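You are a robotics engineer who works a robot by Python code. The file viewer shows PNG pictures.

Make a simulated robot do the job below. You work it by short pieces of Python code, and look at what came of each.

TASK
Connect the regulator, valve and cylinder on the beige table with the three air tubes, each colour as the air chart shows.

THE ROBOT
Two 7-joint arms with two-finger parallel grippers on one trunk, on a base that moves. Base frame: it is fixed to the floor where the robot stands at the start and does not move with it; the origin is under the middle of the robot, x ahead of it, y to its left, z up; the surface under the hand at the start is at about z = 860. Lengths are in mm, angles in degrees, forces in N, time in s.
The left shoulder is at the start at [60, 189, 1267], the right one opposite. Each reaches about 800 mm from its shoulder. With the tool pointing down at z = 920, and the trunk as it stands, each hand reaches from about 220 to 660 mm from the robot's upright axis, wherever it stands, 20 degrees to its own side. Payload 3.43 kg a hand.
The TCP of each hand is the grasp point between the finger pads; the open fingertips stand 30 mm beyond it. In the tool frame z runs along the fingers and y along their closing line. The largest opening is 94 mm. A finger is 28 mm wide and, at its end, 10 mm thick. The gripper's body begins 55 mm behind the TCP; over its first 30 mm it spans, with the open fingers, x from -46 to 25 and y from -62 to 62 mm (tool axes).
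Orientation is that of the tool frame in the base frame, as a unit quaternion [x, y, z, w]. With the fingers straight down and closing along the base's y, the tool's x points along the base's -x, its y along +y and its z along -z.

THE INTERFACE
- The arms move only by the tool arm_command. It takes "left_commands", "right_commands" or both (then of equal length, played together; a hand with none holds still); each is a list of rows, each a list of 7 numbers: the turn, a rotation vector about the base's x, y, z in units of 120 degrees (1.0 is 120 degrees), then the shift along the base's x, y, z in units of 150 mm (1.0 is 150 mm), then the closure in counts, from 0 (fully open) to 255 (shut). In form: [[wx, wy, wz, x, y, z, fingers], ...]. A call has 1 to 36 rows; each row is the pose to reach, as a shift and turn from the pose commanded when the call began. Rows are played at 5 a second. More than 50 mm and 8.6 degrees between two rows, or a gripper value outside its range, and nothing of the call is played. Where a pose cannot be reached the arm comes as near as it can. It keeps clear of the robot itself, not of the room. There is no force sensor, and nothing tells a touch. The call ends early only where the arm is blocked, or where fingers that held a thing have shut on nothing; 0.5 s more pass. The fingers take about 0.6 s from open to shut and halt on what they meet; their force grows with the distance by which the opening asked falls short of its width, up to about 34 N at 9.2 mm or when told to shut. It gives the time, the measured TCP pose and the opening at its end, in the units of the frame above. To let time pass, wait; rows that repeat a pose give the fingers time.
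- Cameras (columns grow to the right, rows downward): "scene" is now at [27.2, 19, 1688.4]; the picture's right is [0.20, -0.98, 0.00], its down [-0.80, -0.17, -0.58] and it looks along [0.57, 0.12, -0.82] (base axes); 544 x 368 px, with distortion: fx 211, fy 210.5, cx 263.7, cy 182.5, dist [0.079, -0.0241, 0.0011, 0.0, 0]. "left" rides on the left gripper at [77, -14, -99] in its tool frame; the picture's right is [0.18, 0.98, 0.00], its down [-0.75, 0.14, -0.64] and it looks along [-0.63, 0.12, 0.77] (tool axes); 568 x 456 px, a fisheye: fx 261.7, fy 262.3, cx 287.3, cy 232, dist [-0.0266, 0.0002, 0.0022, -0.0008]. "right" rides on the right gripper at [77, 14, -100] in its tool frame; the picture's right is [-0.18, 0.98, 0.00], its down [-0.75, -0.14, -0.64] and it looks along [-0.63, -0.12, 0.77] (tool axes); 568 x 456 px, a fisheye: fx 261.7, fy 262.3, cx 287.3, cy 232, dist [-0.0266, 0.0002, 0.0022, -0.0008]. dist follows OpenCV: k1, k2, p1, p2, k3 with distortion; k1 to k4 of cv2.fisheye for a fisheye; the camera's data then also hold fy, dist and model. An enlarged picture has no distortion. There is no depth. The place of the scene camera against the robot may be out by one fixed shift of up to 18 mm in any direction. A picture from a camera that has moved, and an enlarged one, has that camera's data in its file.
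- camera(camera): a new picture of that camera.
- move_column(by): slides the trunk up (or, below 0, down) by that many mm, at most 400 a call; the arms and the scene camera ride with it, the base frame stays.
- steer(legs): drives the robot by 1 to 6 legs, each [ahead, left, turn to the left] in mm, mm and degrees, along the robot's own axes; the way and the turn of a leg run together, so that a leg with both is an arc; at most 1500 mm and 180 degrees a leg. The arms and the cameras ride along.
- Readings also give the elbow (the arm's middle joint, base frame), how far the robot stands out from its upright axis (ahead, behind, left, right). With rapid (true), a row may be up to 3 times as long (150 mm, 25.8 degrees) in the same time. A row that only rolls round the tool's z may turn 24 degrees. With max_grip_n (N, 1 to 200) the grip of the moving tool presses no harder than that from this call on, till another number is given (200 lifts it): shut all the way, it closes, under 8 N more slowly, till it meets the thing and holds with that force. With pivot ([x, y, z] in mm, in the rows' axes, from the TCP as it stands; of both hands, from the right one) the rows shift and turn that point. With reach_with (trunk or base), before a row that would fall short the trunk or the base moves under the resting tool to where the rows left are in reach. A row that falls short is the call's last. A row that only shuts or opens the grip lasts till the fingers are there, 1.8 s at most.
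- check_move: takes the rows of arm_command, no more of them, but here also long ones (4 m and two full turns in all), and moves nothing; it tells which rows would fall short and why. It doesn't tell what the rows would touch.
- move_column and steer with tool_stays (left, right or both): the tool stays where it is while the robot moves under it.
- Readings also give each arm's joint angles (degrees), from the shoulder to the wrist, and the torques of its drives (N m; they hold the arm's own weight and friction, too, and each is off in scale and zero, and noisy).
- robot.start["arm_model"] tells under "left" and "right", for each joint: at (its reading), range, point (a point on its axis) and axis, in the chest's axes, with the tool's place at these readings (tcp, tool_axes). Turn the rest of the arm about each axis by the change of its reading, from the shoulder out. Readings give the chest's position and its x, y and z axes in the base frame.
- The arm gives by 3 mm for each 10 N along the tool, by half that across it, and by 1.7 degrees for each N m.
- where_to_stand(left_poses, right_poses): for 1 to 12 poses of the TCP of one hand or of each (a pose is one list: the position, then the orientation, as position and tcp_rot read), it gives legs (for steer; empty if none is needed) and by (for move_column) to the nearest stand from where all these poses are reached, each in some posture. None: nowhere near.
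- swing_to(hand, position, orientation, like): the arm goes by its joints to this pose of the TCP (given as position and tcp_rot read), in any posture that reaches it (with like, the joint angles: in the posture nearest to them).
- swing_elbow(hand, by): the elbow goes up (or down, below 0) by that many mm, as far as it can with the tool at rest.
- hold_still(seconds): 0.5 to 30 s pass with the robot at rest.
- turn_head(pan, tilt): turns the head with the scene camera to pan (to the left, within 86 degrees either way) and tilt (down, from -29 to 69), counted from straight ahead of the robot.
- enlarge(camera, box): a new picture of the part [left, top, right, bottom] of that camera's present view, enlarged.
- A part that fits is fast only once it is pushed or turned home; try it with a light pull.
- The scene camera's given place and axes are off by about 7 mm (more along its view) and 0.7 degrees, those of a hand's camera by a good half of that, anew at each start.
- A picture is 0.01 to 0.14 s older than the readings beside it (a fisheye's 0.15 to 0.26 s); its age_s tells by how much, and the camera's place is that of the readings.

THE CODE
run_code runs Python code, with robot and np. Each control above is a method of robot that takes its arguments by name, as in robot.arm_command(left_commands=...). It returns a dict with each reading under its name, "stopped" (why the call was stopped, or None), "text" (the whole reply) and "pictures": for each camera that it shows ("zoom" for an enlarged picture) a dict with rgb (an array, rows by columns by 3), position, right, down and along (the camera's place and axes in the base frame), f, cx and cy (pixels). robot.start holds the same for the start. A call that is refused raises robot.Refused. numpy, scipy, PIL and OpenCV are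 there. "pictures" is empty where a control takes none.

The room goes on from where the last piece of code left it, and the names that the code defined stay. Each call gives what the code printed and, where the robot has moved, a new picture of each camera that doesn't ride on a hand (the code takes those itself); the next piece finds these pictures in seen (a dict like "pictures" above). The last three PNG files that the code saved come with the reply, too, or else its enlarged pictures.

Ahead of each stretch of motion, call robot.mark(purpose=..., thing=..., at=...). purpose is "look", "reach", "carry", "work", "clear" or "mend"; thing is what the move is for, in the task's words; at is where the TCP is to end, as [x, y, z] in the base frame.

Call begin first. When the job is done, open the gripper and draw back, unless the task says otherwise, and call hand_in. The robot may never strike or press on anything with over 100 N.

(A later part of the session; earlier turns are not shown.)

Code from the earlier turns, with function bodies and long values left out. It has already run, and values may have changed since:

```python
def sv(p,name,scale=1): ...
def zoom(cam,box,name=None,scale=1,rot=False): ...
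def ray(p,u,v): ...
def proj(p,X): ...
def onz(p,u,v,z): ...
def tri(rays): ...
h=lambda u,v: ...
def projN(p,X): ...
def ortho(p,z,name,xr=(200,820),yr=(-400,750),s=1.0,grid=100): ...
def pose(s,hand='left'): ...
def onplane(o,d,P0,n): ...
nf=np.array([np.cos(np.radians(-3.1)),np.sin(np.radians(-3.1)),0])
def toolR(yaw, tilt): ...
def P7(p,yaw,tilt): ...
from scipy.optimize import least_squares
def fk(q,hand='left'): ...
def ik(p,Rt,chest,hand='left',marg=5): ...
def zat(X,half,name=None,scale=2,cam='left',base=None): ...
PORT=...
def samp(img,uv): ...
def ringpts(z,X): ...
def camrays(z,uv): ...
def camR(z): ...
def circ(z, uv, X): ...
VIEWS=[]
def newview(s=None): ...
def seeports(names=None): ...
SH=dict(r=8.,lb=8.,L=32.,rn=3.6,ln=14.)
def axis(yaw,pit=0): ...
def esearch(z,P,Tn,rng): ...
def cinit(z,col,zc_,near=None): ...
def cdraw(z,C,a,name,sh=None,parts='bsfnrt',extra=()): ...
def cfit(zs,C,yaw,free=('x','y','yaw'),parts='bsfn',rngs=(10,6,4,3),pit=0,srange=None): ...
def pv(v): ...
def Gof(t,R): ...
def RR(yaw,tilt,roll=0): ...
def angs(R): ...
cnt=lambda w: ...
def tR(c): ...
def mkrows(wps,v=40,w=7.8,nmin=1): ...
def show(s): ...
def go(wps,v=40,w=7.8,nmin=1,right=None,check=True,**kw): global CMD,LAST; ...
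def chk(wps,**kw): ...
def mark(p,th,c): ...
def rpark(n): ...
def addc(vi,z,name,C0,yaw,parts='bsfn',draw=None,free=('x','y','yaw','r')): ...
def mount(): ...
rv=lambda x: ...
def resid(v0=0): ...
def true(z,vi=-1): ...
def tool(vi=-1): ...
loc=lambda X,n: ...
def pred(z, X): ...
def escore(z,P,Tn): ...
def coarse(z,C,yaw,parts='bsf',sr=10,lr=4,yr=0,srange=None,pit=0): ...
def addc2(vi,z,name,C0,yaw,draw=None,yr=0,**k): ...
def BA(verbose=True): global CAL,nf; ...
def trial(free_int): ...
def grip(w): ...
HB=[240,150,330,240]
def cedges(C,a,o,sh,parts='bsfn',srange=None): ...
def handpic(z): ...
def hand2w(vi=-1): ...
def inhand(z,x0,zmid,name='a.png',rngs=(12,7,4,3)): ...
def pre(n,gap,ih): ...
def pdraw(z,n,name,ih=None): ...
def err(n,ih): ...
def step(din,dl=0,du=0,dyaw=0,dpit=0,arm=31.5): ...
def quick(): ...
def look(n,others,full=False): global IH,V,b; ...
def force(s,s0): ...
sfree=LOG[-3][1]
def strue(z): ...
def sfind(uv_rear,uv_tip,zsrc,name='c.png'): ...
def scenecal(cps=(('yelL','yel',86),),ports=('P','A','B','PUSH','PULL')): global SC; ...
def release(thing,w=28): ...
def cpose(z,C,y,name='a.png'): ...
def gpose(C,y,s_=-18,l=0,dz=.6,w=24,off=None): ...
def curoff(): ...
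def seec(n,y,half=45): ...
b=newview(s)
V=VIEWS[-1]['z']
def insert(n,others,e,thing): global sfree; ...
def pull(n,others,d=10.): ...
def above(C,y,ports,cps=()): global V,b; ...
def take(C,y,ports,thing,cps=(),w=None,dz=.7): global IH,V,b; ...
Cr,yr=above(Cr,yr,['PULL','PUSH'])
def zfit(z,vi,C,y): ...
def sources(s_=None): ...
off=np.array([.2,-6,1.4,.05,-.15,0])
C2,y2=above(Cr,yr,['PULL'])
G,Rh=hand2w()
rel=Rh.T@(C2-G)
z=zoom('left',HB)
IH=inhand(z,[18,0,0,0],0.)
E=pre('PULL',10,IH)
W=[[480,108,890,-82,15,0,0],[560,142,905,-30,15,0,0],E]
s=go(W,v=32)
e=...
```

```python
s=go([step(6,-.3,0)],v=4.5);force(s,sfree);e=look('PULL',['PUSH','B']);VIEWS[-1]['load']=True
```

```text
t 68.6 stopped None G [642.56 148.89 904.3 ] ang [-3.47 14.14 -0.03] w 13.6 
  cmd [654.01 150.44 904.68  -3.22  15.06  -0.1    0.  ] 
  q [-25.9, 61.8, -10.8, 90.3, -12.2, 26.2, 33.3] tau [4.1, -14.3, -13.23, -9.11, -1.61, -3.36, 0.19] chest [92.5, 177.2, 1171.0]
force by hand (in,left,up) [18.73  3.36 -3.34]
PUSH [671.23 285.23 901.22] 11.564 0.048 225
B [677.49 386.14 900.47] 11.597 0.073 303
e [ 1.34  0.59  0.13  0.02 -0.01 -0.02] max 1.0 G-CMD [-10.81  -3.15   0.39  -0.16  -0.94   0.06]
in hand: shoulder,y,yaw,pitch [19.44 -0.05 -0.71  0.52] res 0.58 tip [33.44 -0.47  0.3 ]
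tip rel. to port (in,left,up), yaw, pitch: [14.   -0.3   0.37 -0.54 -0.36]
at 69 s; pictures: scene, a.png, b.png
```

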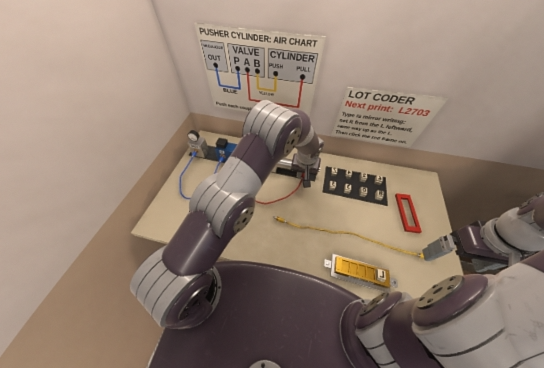

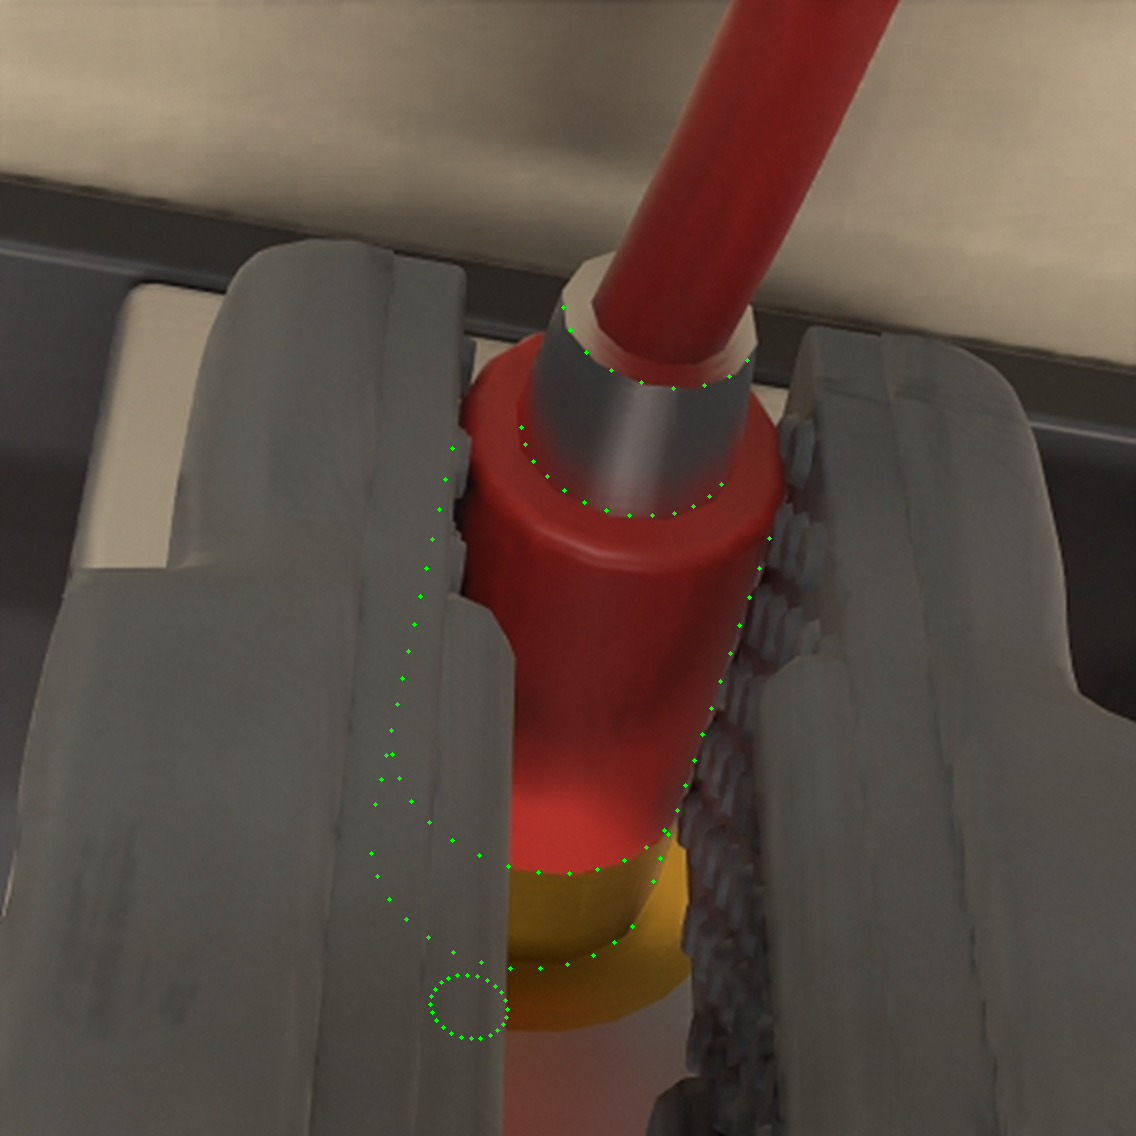

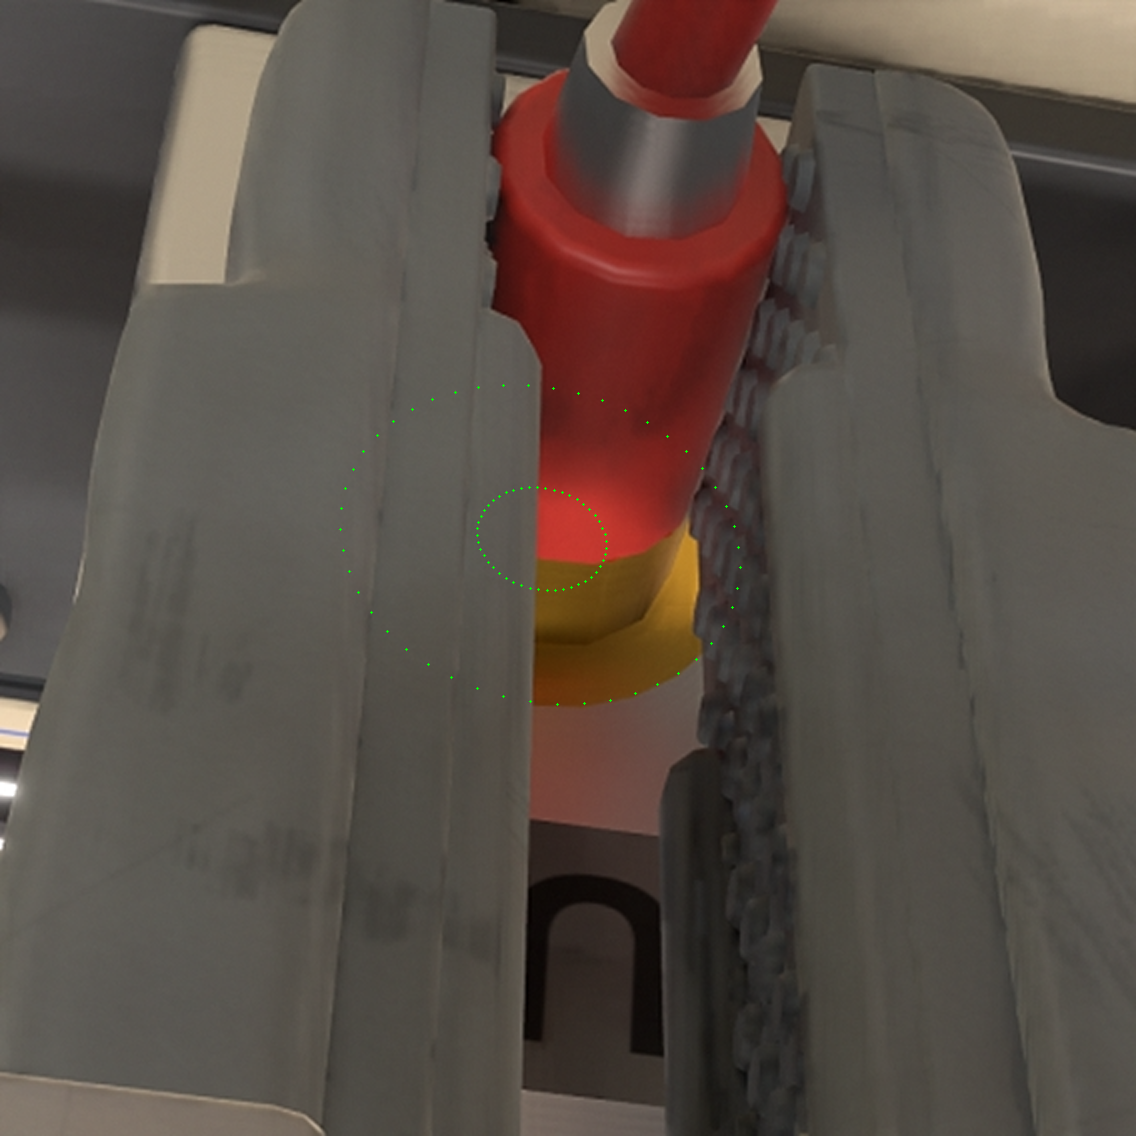

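```python
e=pull('PULL',['PUSH','B'],16.5)
zs_=zoom('scene',[255,185,375,260]);Cy,yy=sfind((285,368),(165,328),zs_)
```

```text
t 70.0 stopped None G [638.18 148.52 904.17] ang [-3.4  15.54 -0.35] w 13.6 
  cmd [637.54 151.46 904.68  -3.22  15.06  -0.1    0.  ] 
  q [-26.6, 59.5, -9.7, 93.9, -15.7, 22.5, 37.5] tau [-1.04, -10.65, -6.54, -0.54, 0.46, 2.0, 0.05] chest [99.9, 176.5, 1169.1]
force by hand (in,left,up) [-11.96   2.74   4.6 ]
PUSH [671.24 285.36 902.67] 11.54 0.045 226
B [677.48 385.9  902.2 ] 11.554 0.068 304
e [ 1.15  0.17 -0.97 -0.03  0.   -0.01] max 0.9 G-CMD [ 3.65 -4.04 -0.69 -0.12  0.49 -0.1 ]
in hand: shoulder,y,yaw,pitch [19.45 -0.05 -0.61  0.58] res 0.58 tip [33.44 -0.4   0.34]
tip rel. to port (in,left,up), yaw, pitch: [11.99 -0.2   0.16 -0.39  1.13]
[456.71 221.58 867.13] 79.26736342648084 0.2408714785589727
at 70 s; pictures: scene, a.png, b.png, c.png
```

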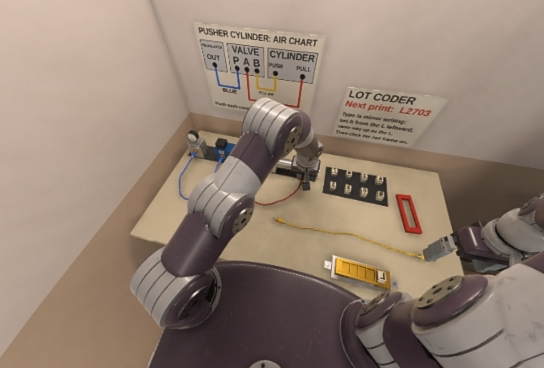

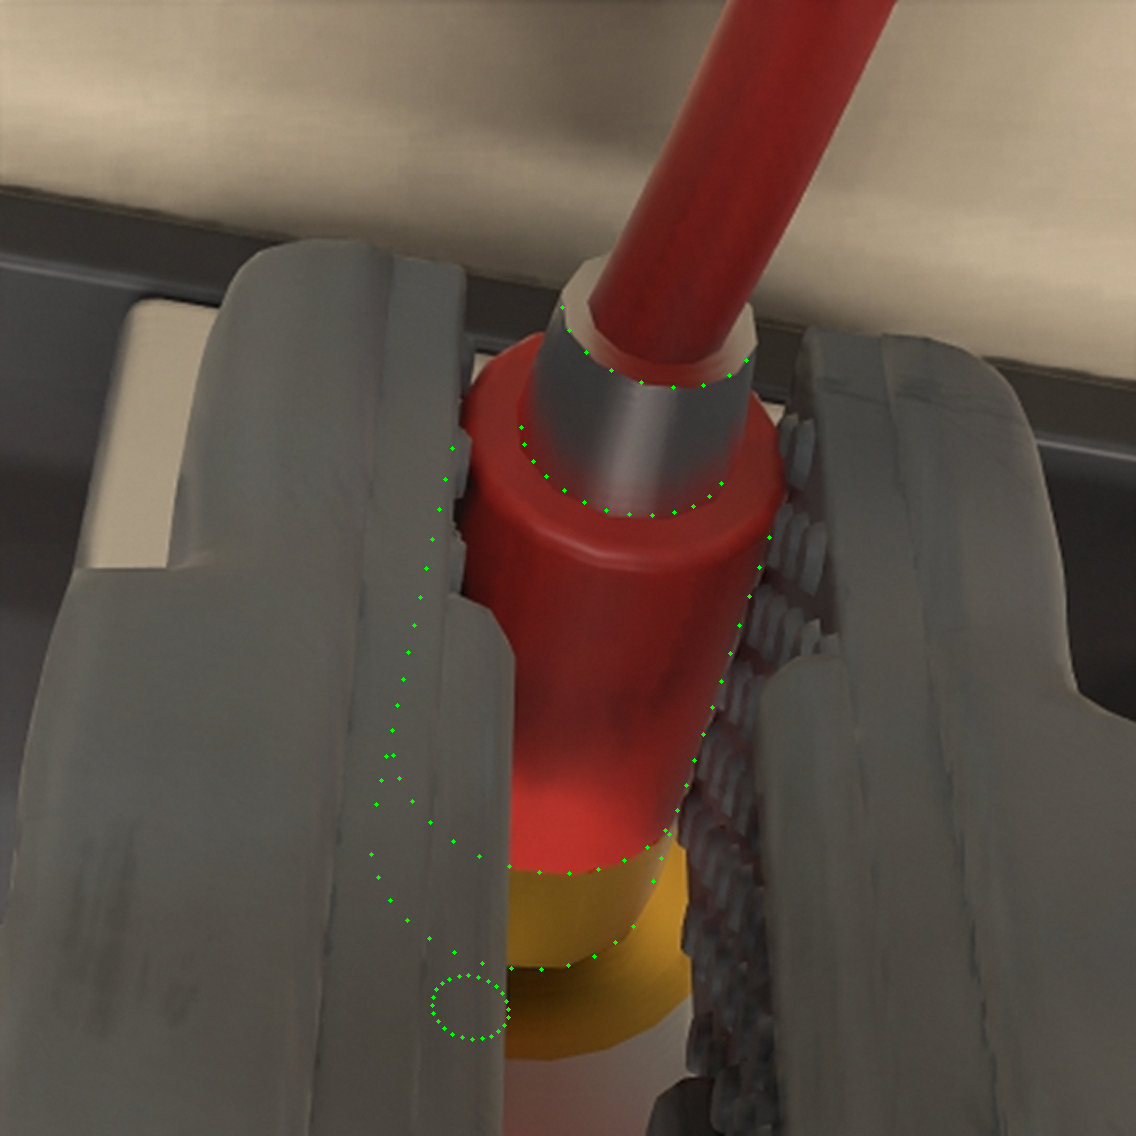

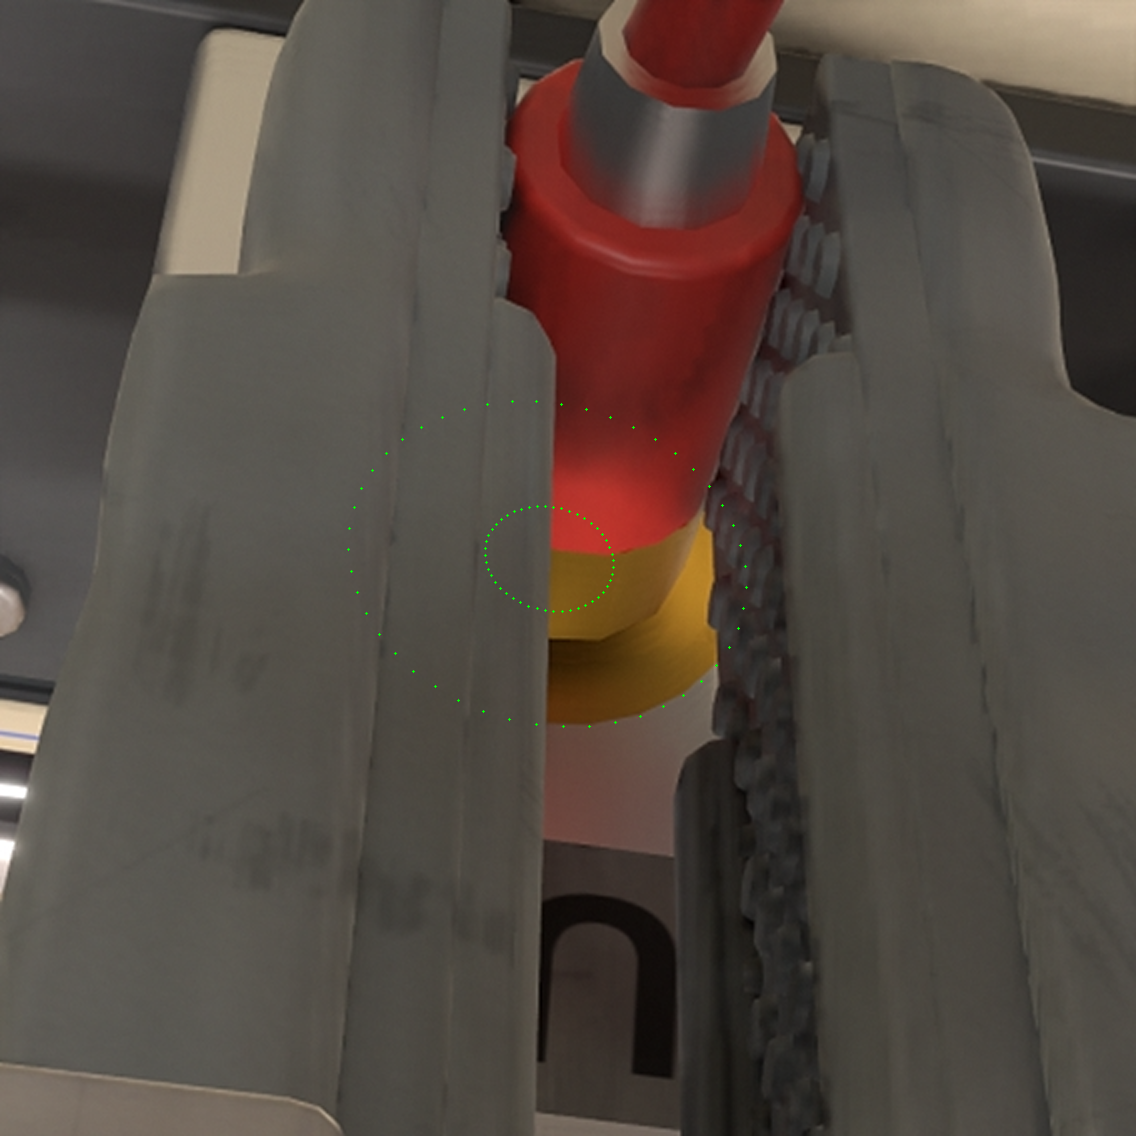

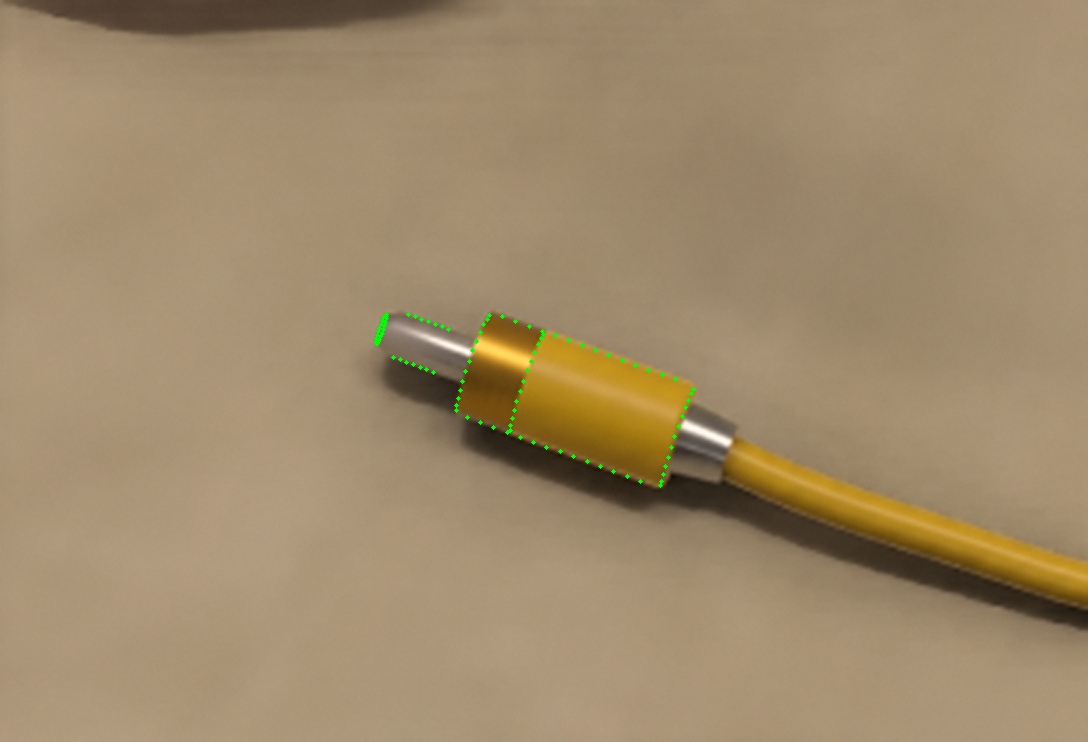

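```python
bs=strue(robot.camera(camera='scene')['pictures']['scene'])
zo=zat(PORT['OUT']-nf*12,9,'a.png',cam='scene',base=bs);zp_=zat(PORT['P']-nf*12,9,'b.png',cam='scene',base=bs)
za_=zoom('left',[515,240,567,290],'c.png',2)
```

```text
at 70 s; pictures: a.png, b.png, c.png
```

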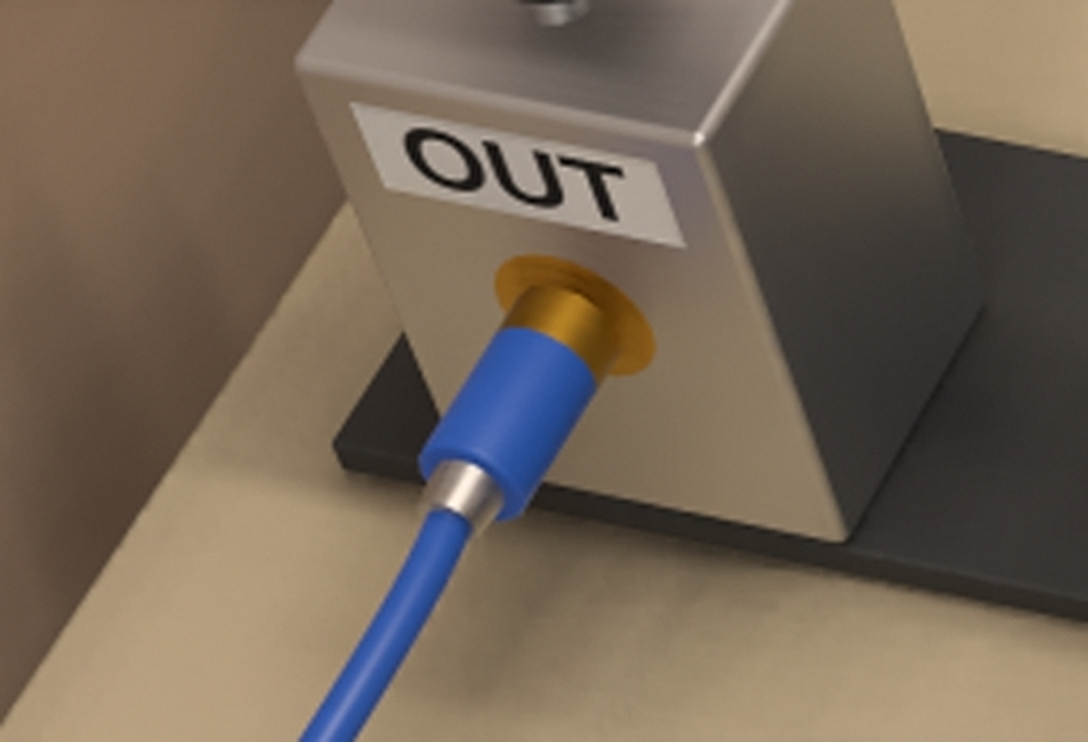

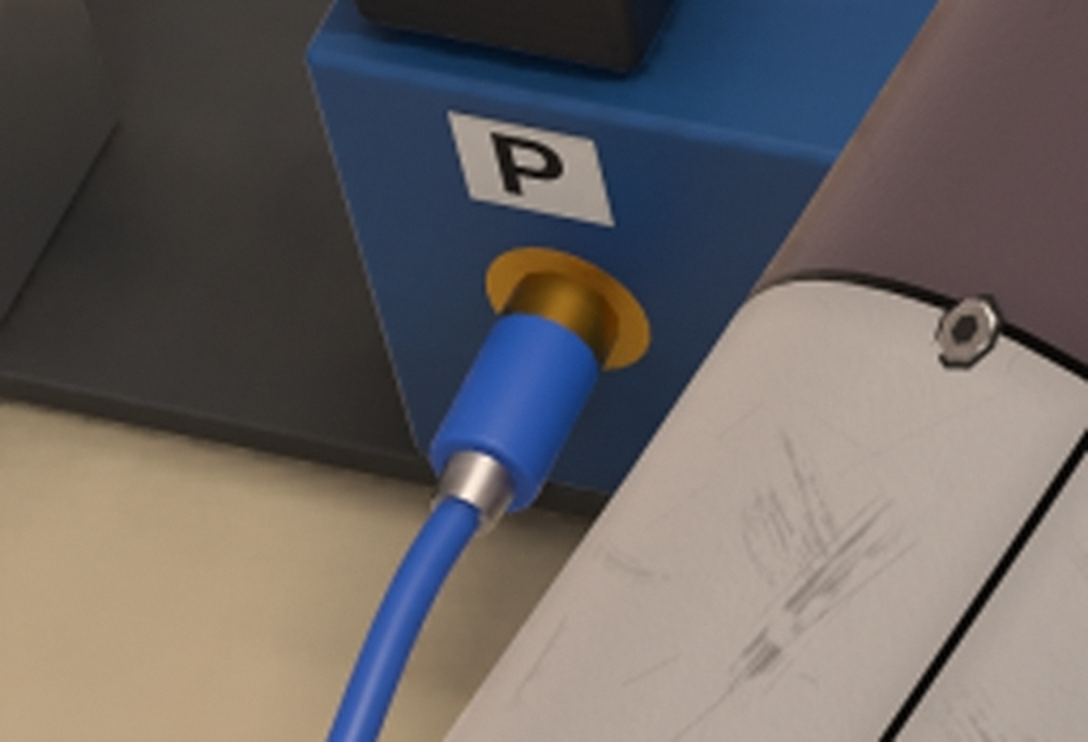

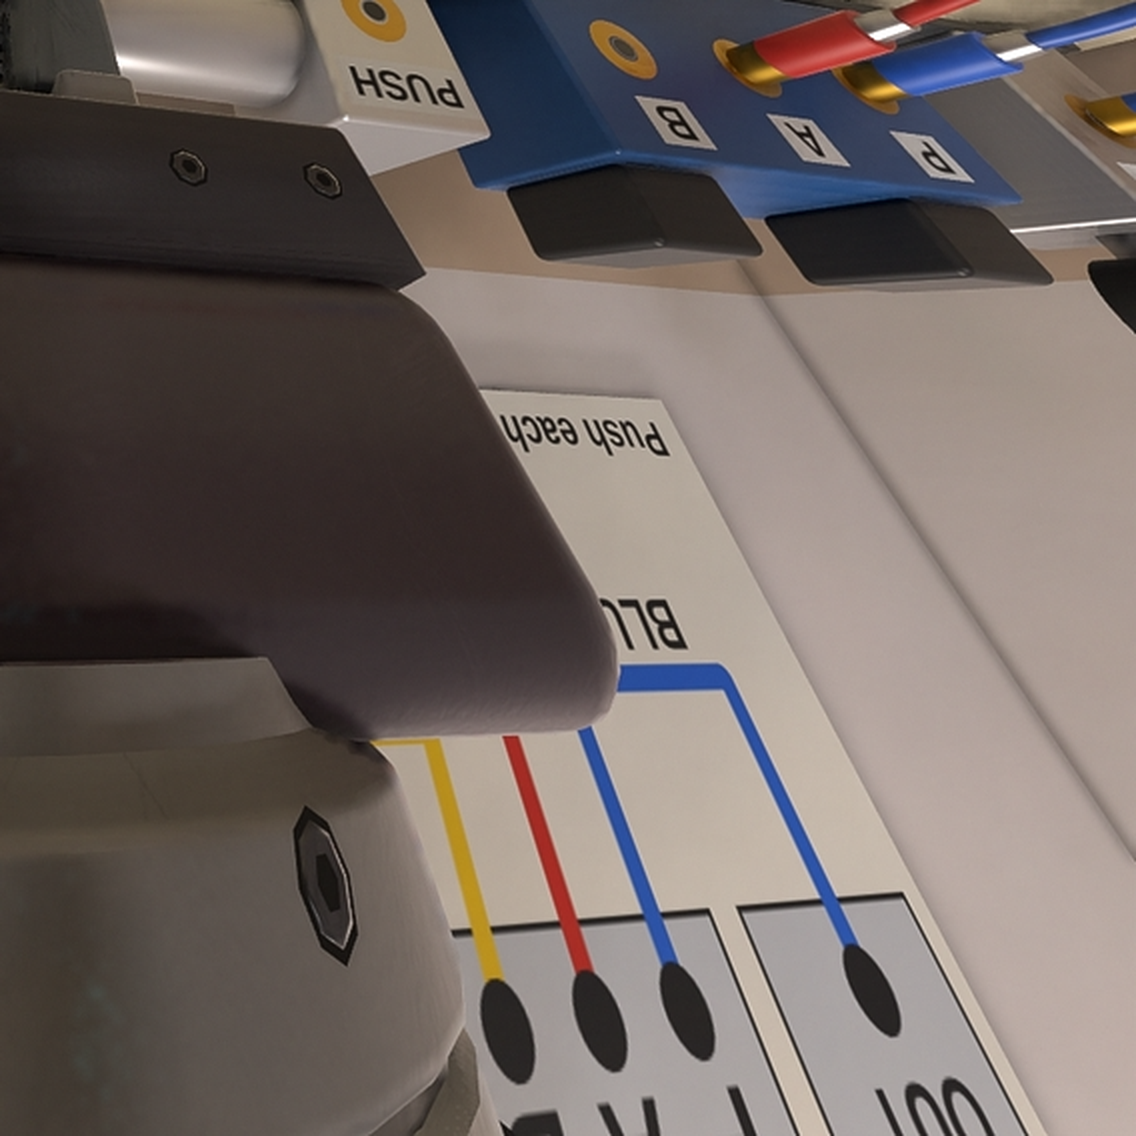

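```python
def seat(q,n,name=None):
    ey=np.cross([0,0,1],nf);ez=np.array([0,0,1.]);w=q['position']-PORT[n];w-=nf*(w@nf);w/=np.linalg.norm(w);u=np.cross(nf,w)
    th=np.radians(np.linspace(-110,110,31))[:,None]
    def ring(x):return PORT[n]+ey*x[0]+ez*x[1]+CAL['rr']*(np.cos(th)*w+np.sin(th)*u),-np.sin(th)*w+np.cos(th)*u
    def cp(x):return cedges(PORT[n]+ey*x[0]+ez*x[1]-nf*x[2],nf,q['position'],SH,'sF')
    g=np.arange(-4,4.1,.25);x=max(([a,b_,0] for a in g for b_ in g),key=lambda x:escore(q,*ring(x)));x=max(([x[0],x[1],c] for c in np.arange(-2,6,.2)),key=lambda x:escore(q,*cp(x)))
    for rng in(5,3,2.5):
        M=[esearch(q,*f(x),rng) for f in(ring,cp)]
        r=least_squares(lambda x:np.concatenate([((projN(q,f(x)[0])-m[0])*m[1]).sum(1) for f,m in zip((ring,cp),M)]),x,loss='cauchy',f_scale=rng/4);x=r.x
    print(n,'gap',x[2].round(2),'ring shift',x[:2],'res',np.median(abs(r.fun)).round(2))
    if name:cdraw(q,PORT[n]+ey*x[0]+ez*x[1]-nf*x[2],nf,name,parts='sF',extra=ring(x)[0])
    return x[2]
seat(strue(zo),'OUT','a.png');seat(strue(zp_),'P','b.png')
```

```text
OUT gap 1.52 ring shift [ 1.89 -1.81] res 0.23
P gap 0.29 ring shift [ 1.66 -0.86] res 0.32
at 70 s; pictures: a.png, b.png
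```

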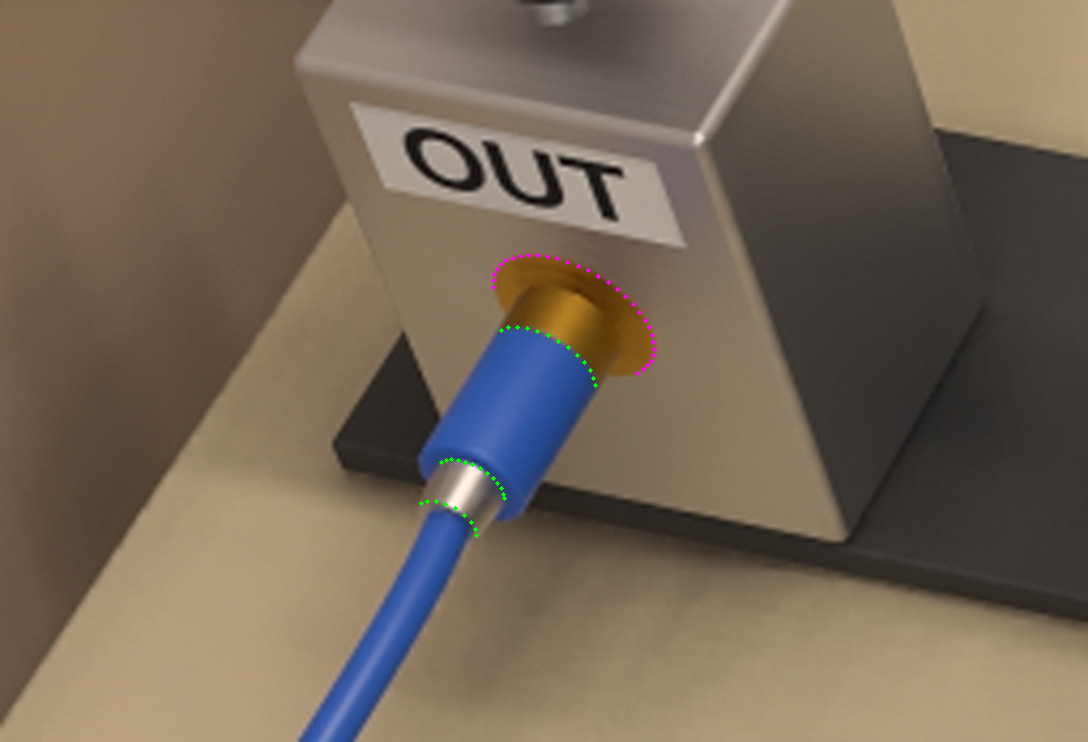

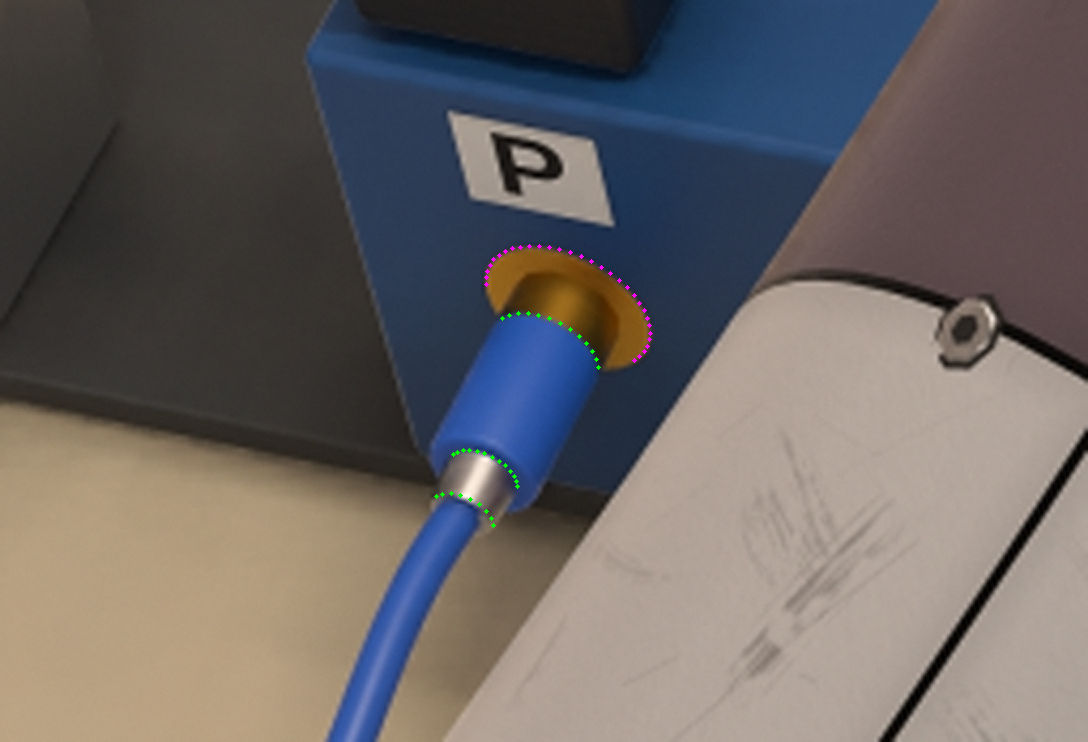

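```python
mark('mend','red air tube into cylinder PULL',step(5))
s=go([step(22,-.6,.3)],v=5);force(s,sfree);e=look('PULL',['PUSH','B']);VIEWS[-1]['load']=True
```

```text
t 71.6 stopped None G [642.3  148.07 905.51] ang [-3.31 13.32  0.27] w 13.6 
  cmd [659.46 149.5  904.98  -3.22  15.06  -0.1    0.  ] 
  q [-25.8, 62.3, -10.6, 88.6, -11.0, 28.0, 32.0] tau [6.58, -16.62, -18.16, -14.77, -2.46, -6.22, 0.17] chest [91.6, 176.7, 1170.4]
force by hand (in,left,up) [33.59  3.12 -4.42]
PUSH [671.09 283.01 902.6 ] 11.44 0.079 225
B [677.25 382.17 902.21] 11.442 0.111 303
e [ 0.01  1.09 -0.04 -0.    0.    0.03] max 0.8 G-CMD [-16.4   -2.08   0.11  -0.17  -1.74   0.26]
in hand: shoulder,y,yaw,pitch [19.38 -0.   -0.38  0.43] res 0.75 tip [33.38 -0.22  0.25]
tip rel. to port (in,left,up), yaw, pitch: [13.79  0.07 -0.14 -0.21 -1.25]
at 72 s; pictures: scene, a.png, b.png
```

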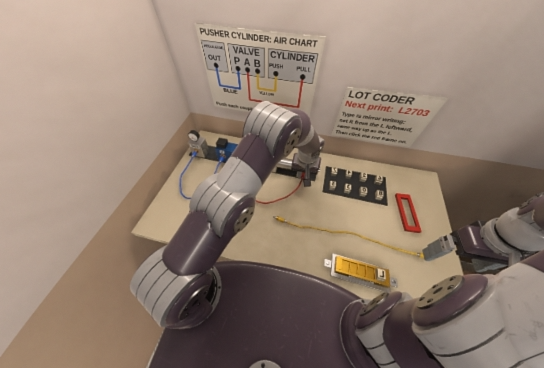

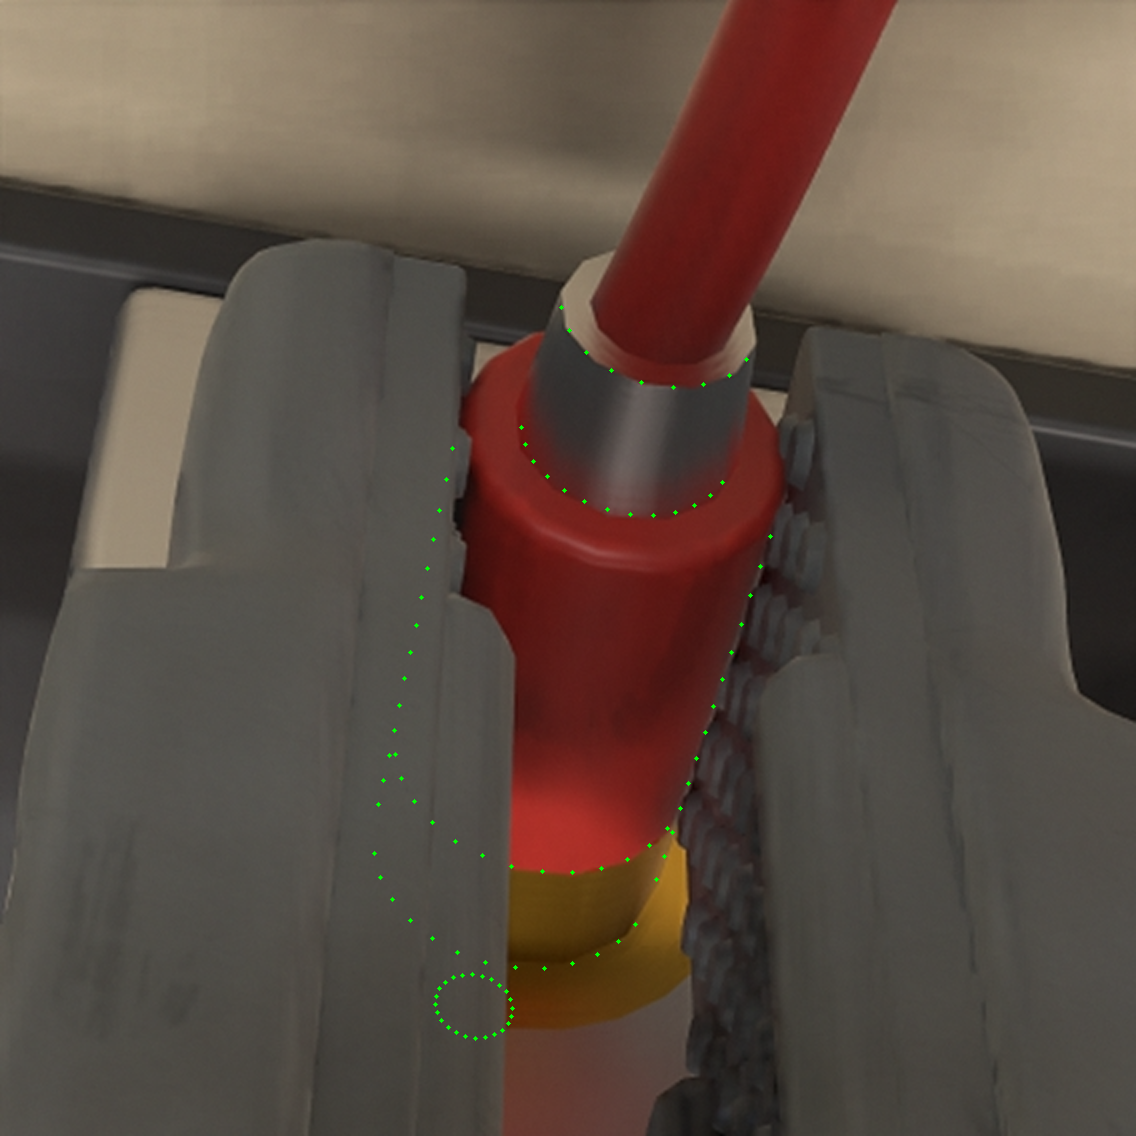

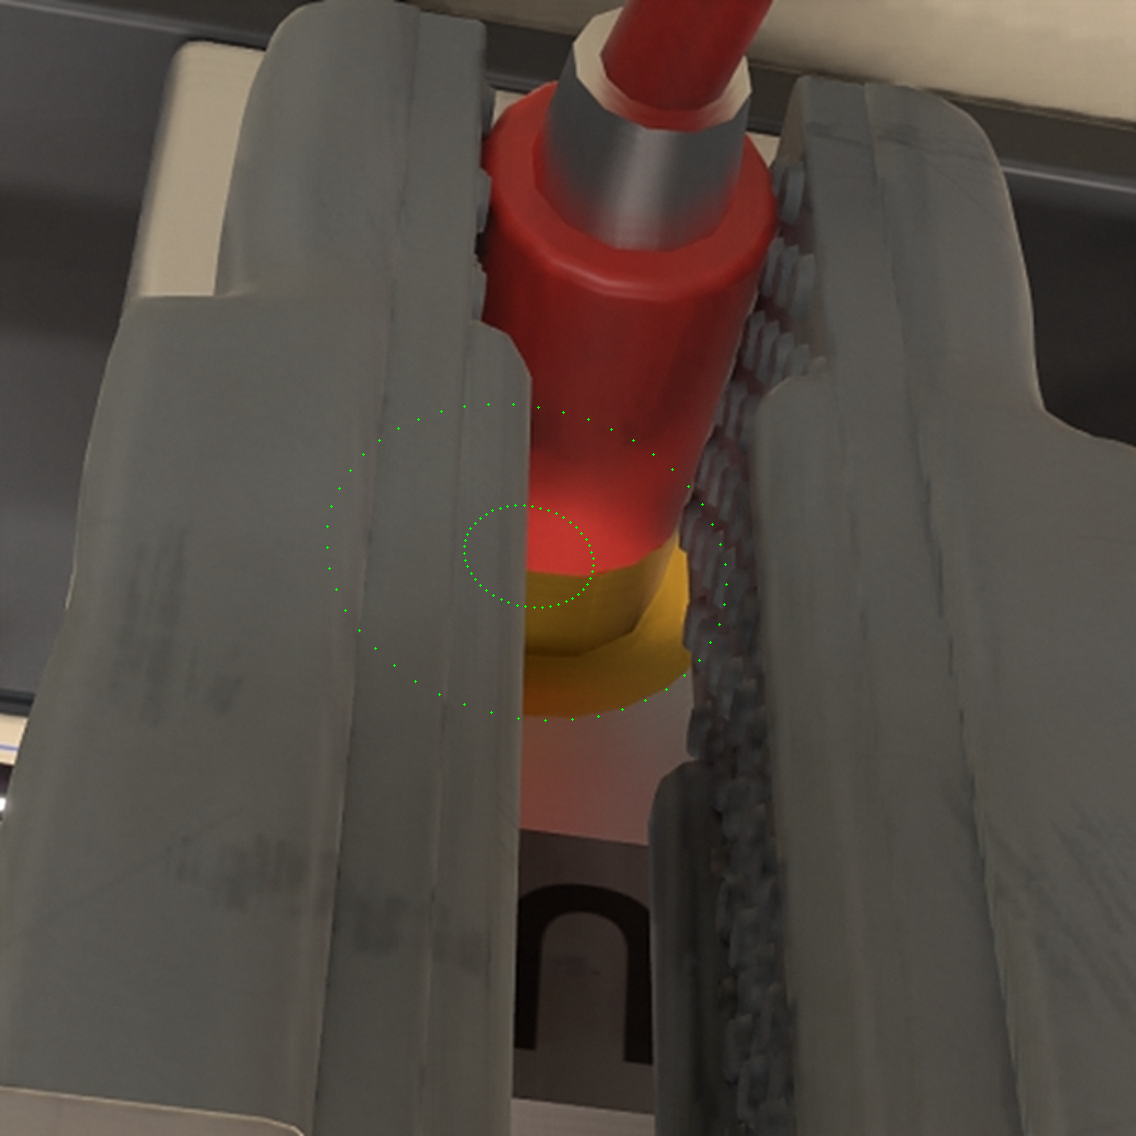

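```python
s=go([step(-20.6,.6,-.3)],v=7);force(s,sfree);e=look('PULL',['PUSH','B']);VIEWS[-1]['load']=True
```

```text
t 72.9 stopped None G [642.33 147.77 904.46] ang [-3.42 15.43 -0.46] w 13.6 
  cmd [638.94 151.38 904.68  -3.22  15.06  -0.1    0.  ] 
  q [-26.4, 59.5, -9.3, 93.1, -14.9, 22.8, 36.5] tau [-0.22, -11.45, -6.44, -0.24, 0.15, 2.26, 0.21] chest [99.6, 176.7, 1170.9]
force by hand (in,left,up) [-12.27   4.92   6.04]
PUSH [671.22 285.06 902.3 ] 11.393 0.033 223
B [677.39 384.41 901.41] 11.399 0.036 301
e [-0.47 -1.32  0.56  0.03 -0.   -0.02] max 1.0 G-CMD [ 3.95 -4.36  0.31 -0.18  0.34 -0.29]
in hand: shoulder,y,yaw,pitch [19.43 -0.13 -0.53  0.84] res 0.54 tip [33.42 -0.44  0.49]
tip rel. to port (in,left,up), yaw, pitch: [13.69 -0.57  1.21 -0.37  1.24]
at 73 s; pictures: scene, a.png, b.png
```

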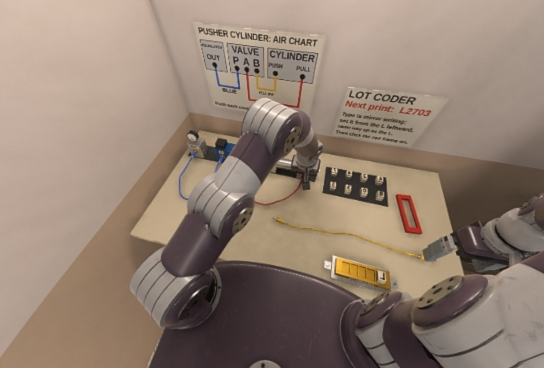

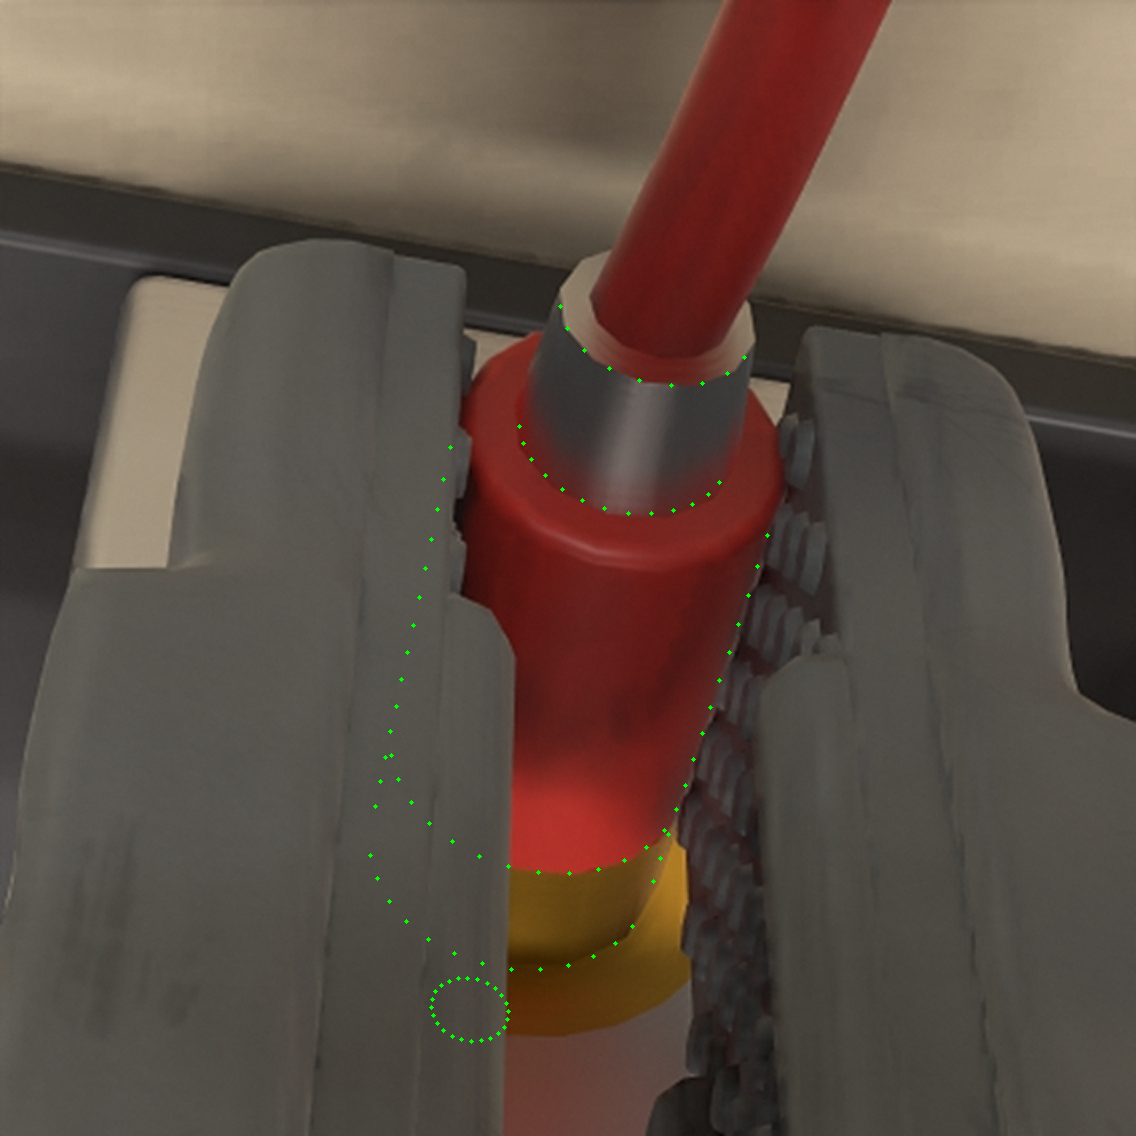

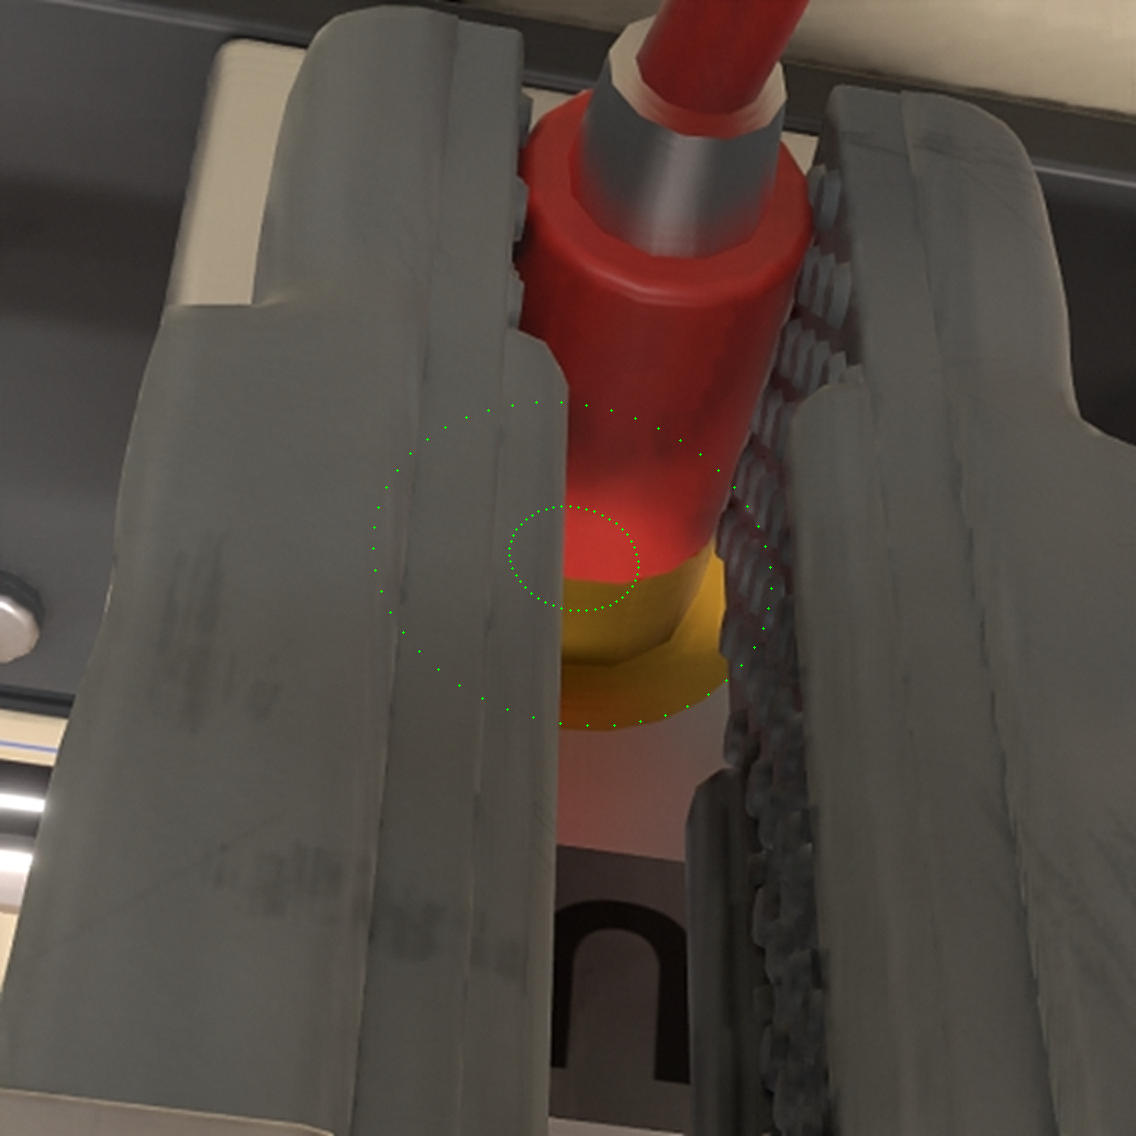

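```python
s=go([step(-1.5)],v=7);force(s,sfree);e=look('PULL',['PUSH','B']);VIEWS[-1]['load']=True
```

```text
t 73.5 stopped None G [639.27 147.53 904.84] ang [-3.4  15.3  -0.35] w 13.6 
  cmd [637.44 151.47 904.68  -3.22  15.06  -0.1    0.  ] 
  q [-26.5, 59.1, -9.1, 93.7, -15.3, 22.5, 37.0] tau [0.26, -11.1, -7.3, -1.04, 0.29, 2.1, 0.16] chest [100.2, 176.8, 1170.3]
force by hand (in,left,up) [-11.06   4.9    6.  ]
PUSH [671.16 284.08 902.81] 11.405 0.04 225
B [677.32 383.37 902.35] 11.412 0.058 302
e [-0.24 -0.19 -0.05 -0.01  0.    0.01] max 0.2 G-CMD [ 3.1  -4.12 -0.47 -0.22  0.39 -0.19]
in hand: shoulder,y,yaw,pitch [19.43 -0.12 -0.53  0.88] res 0.49 tip [33.43 -0.43  0.51]
tip rel. to port (in,left,up), yaw, pitch: [11.33 -0.4   0.49 -0.41  1.34]
at 74 s; pictures: scene, a.png, b.png
```

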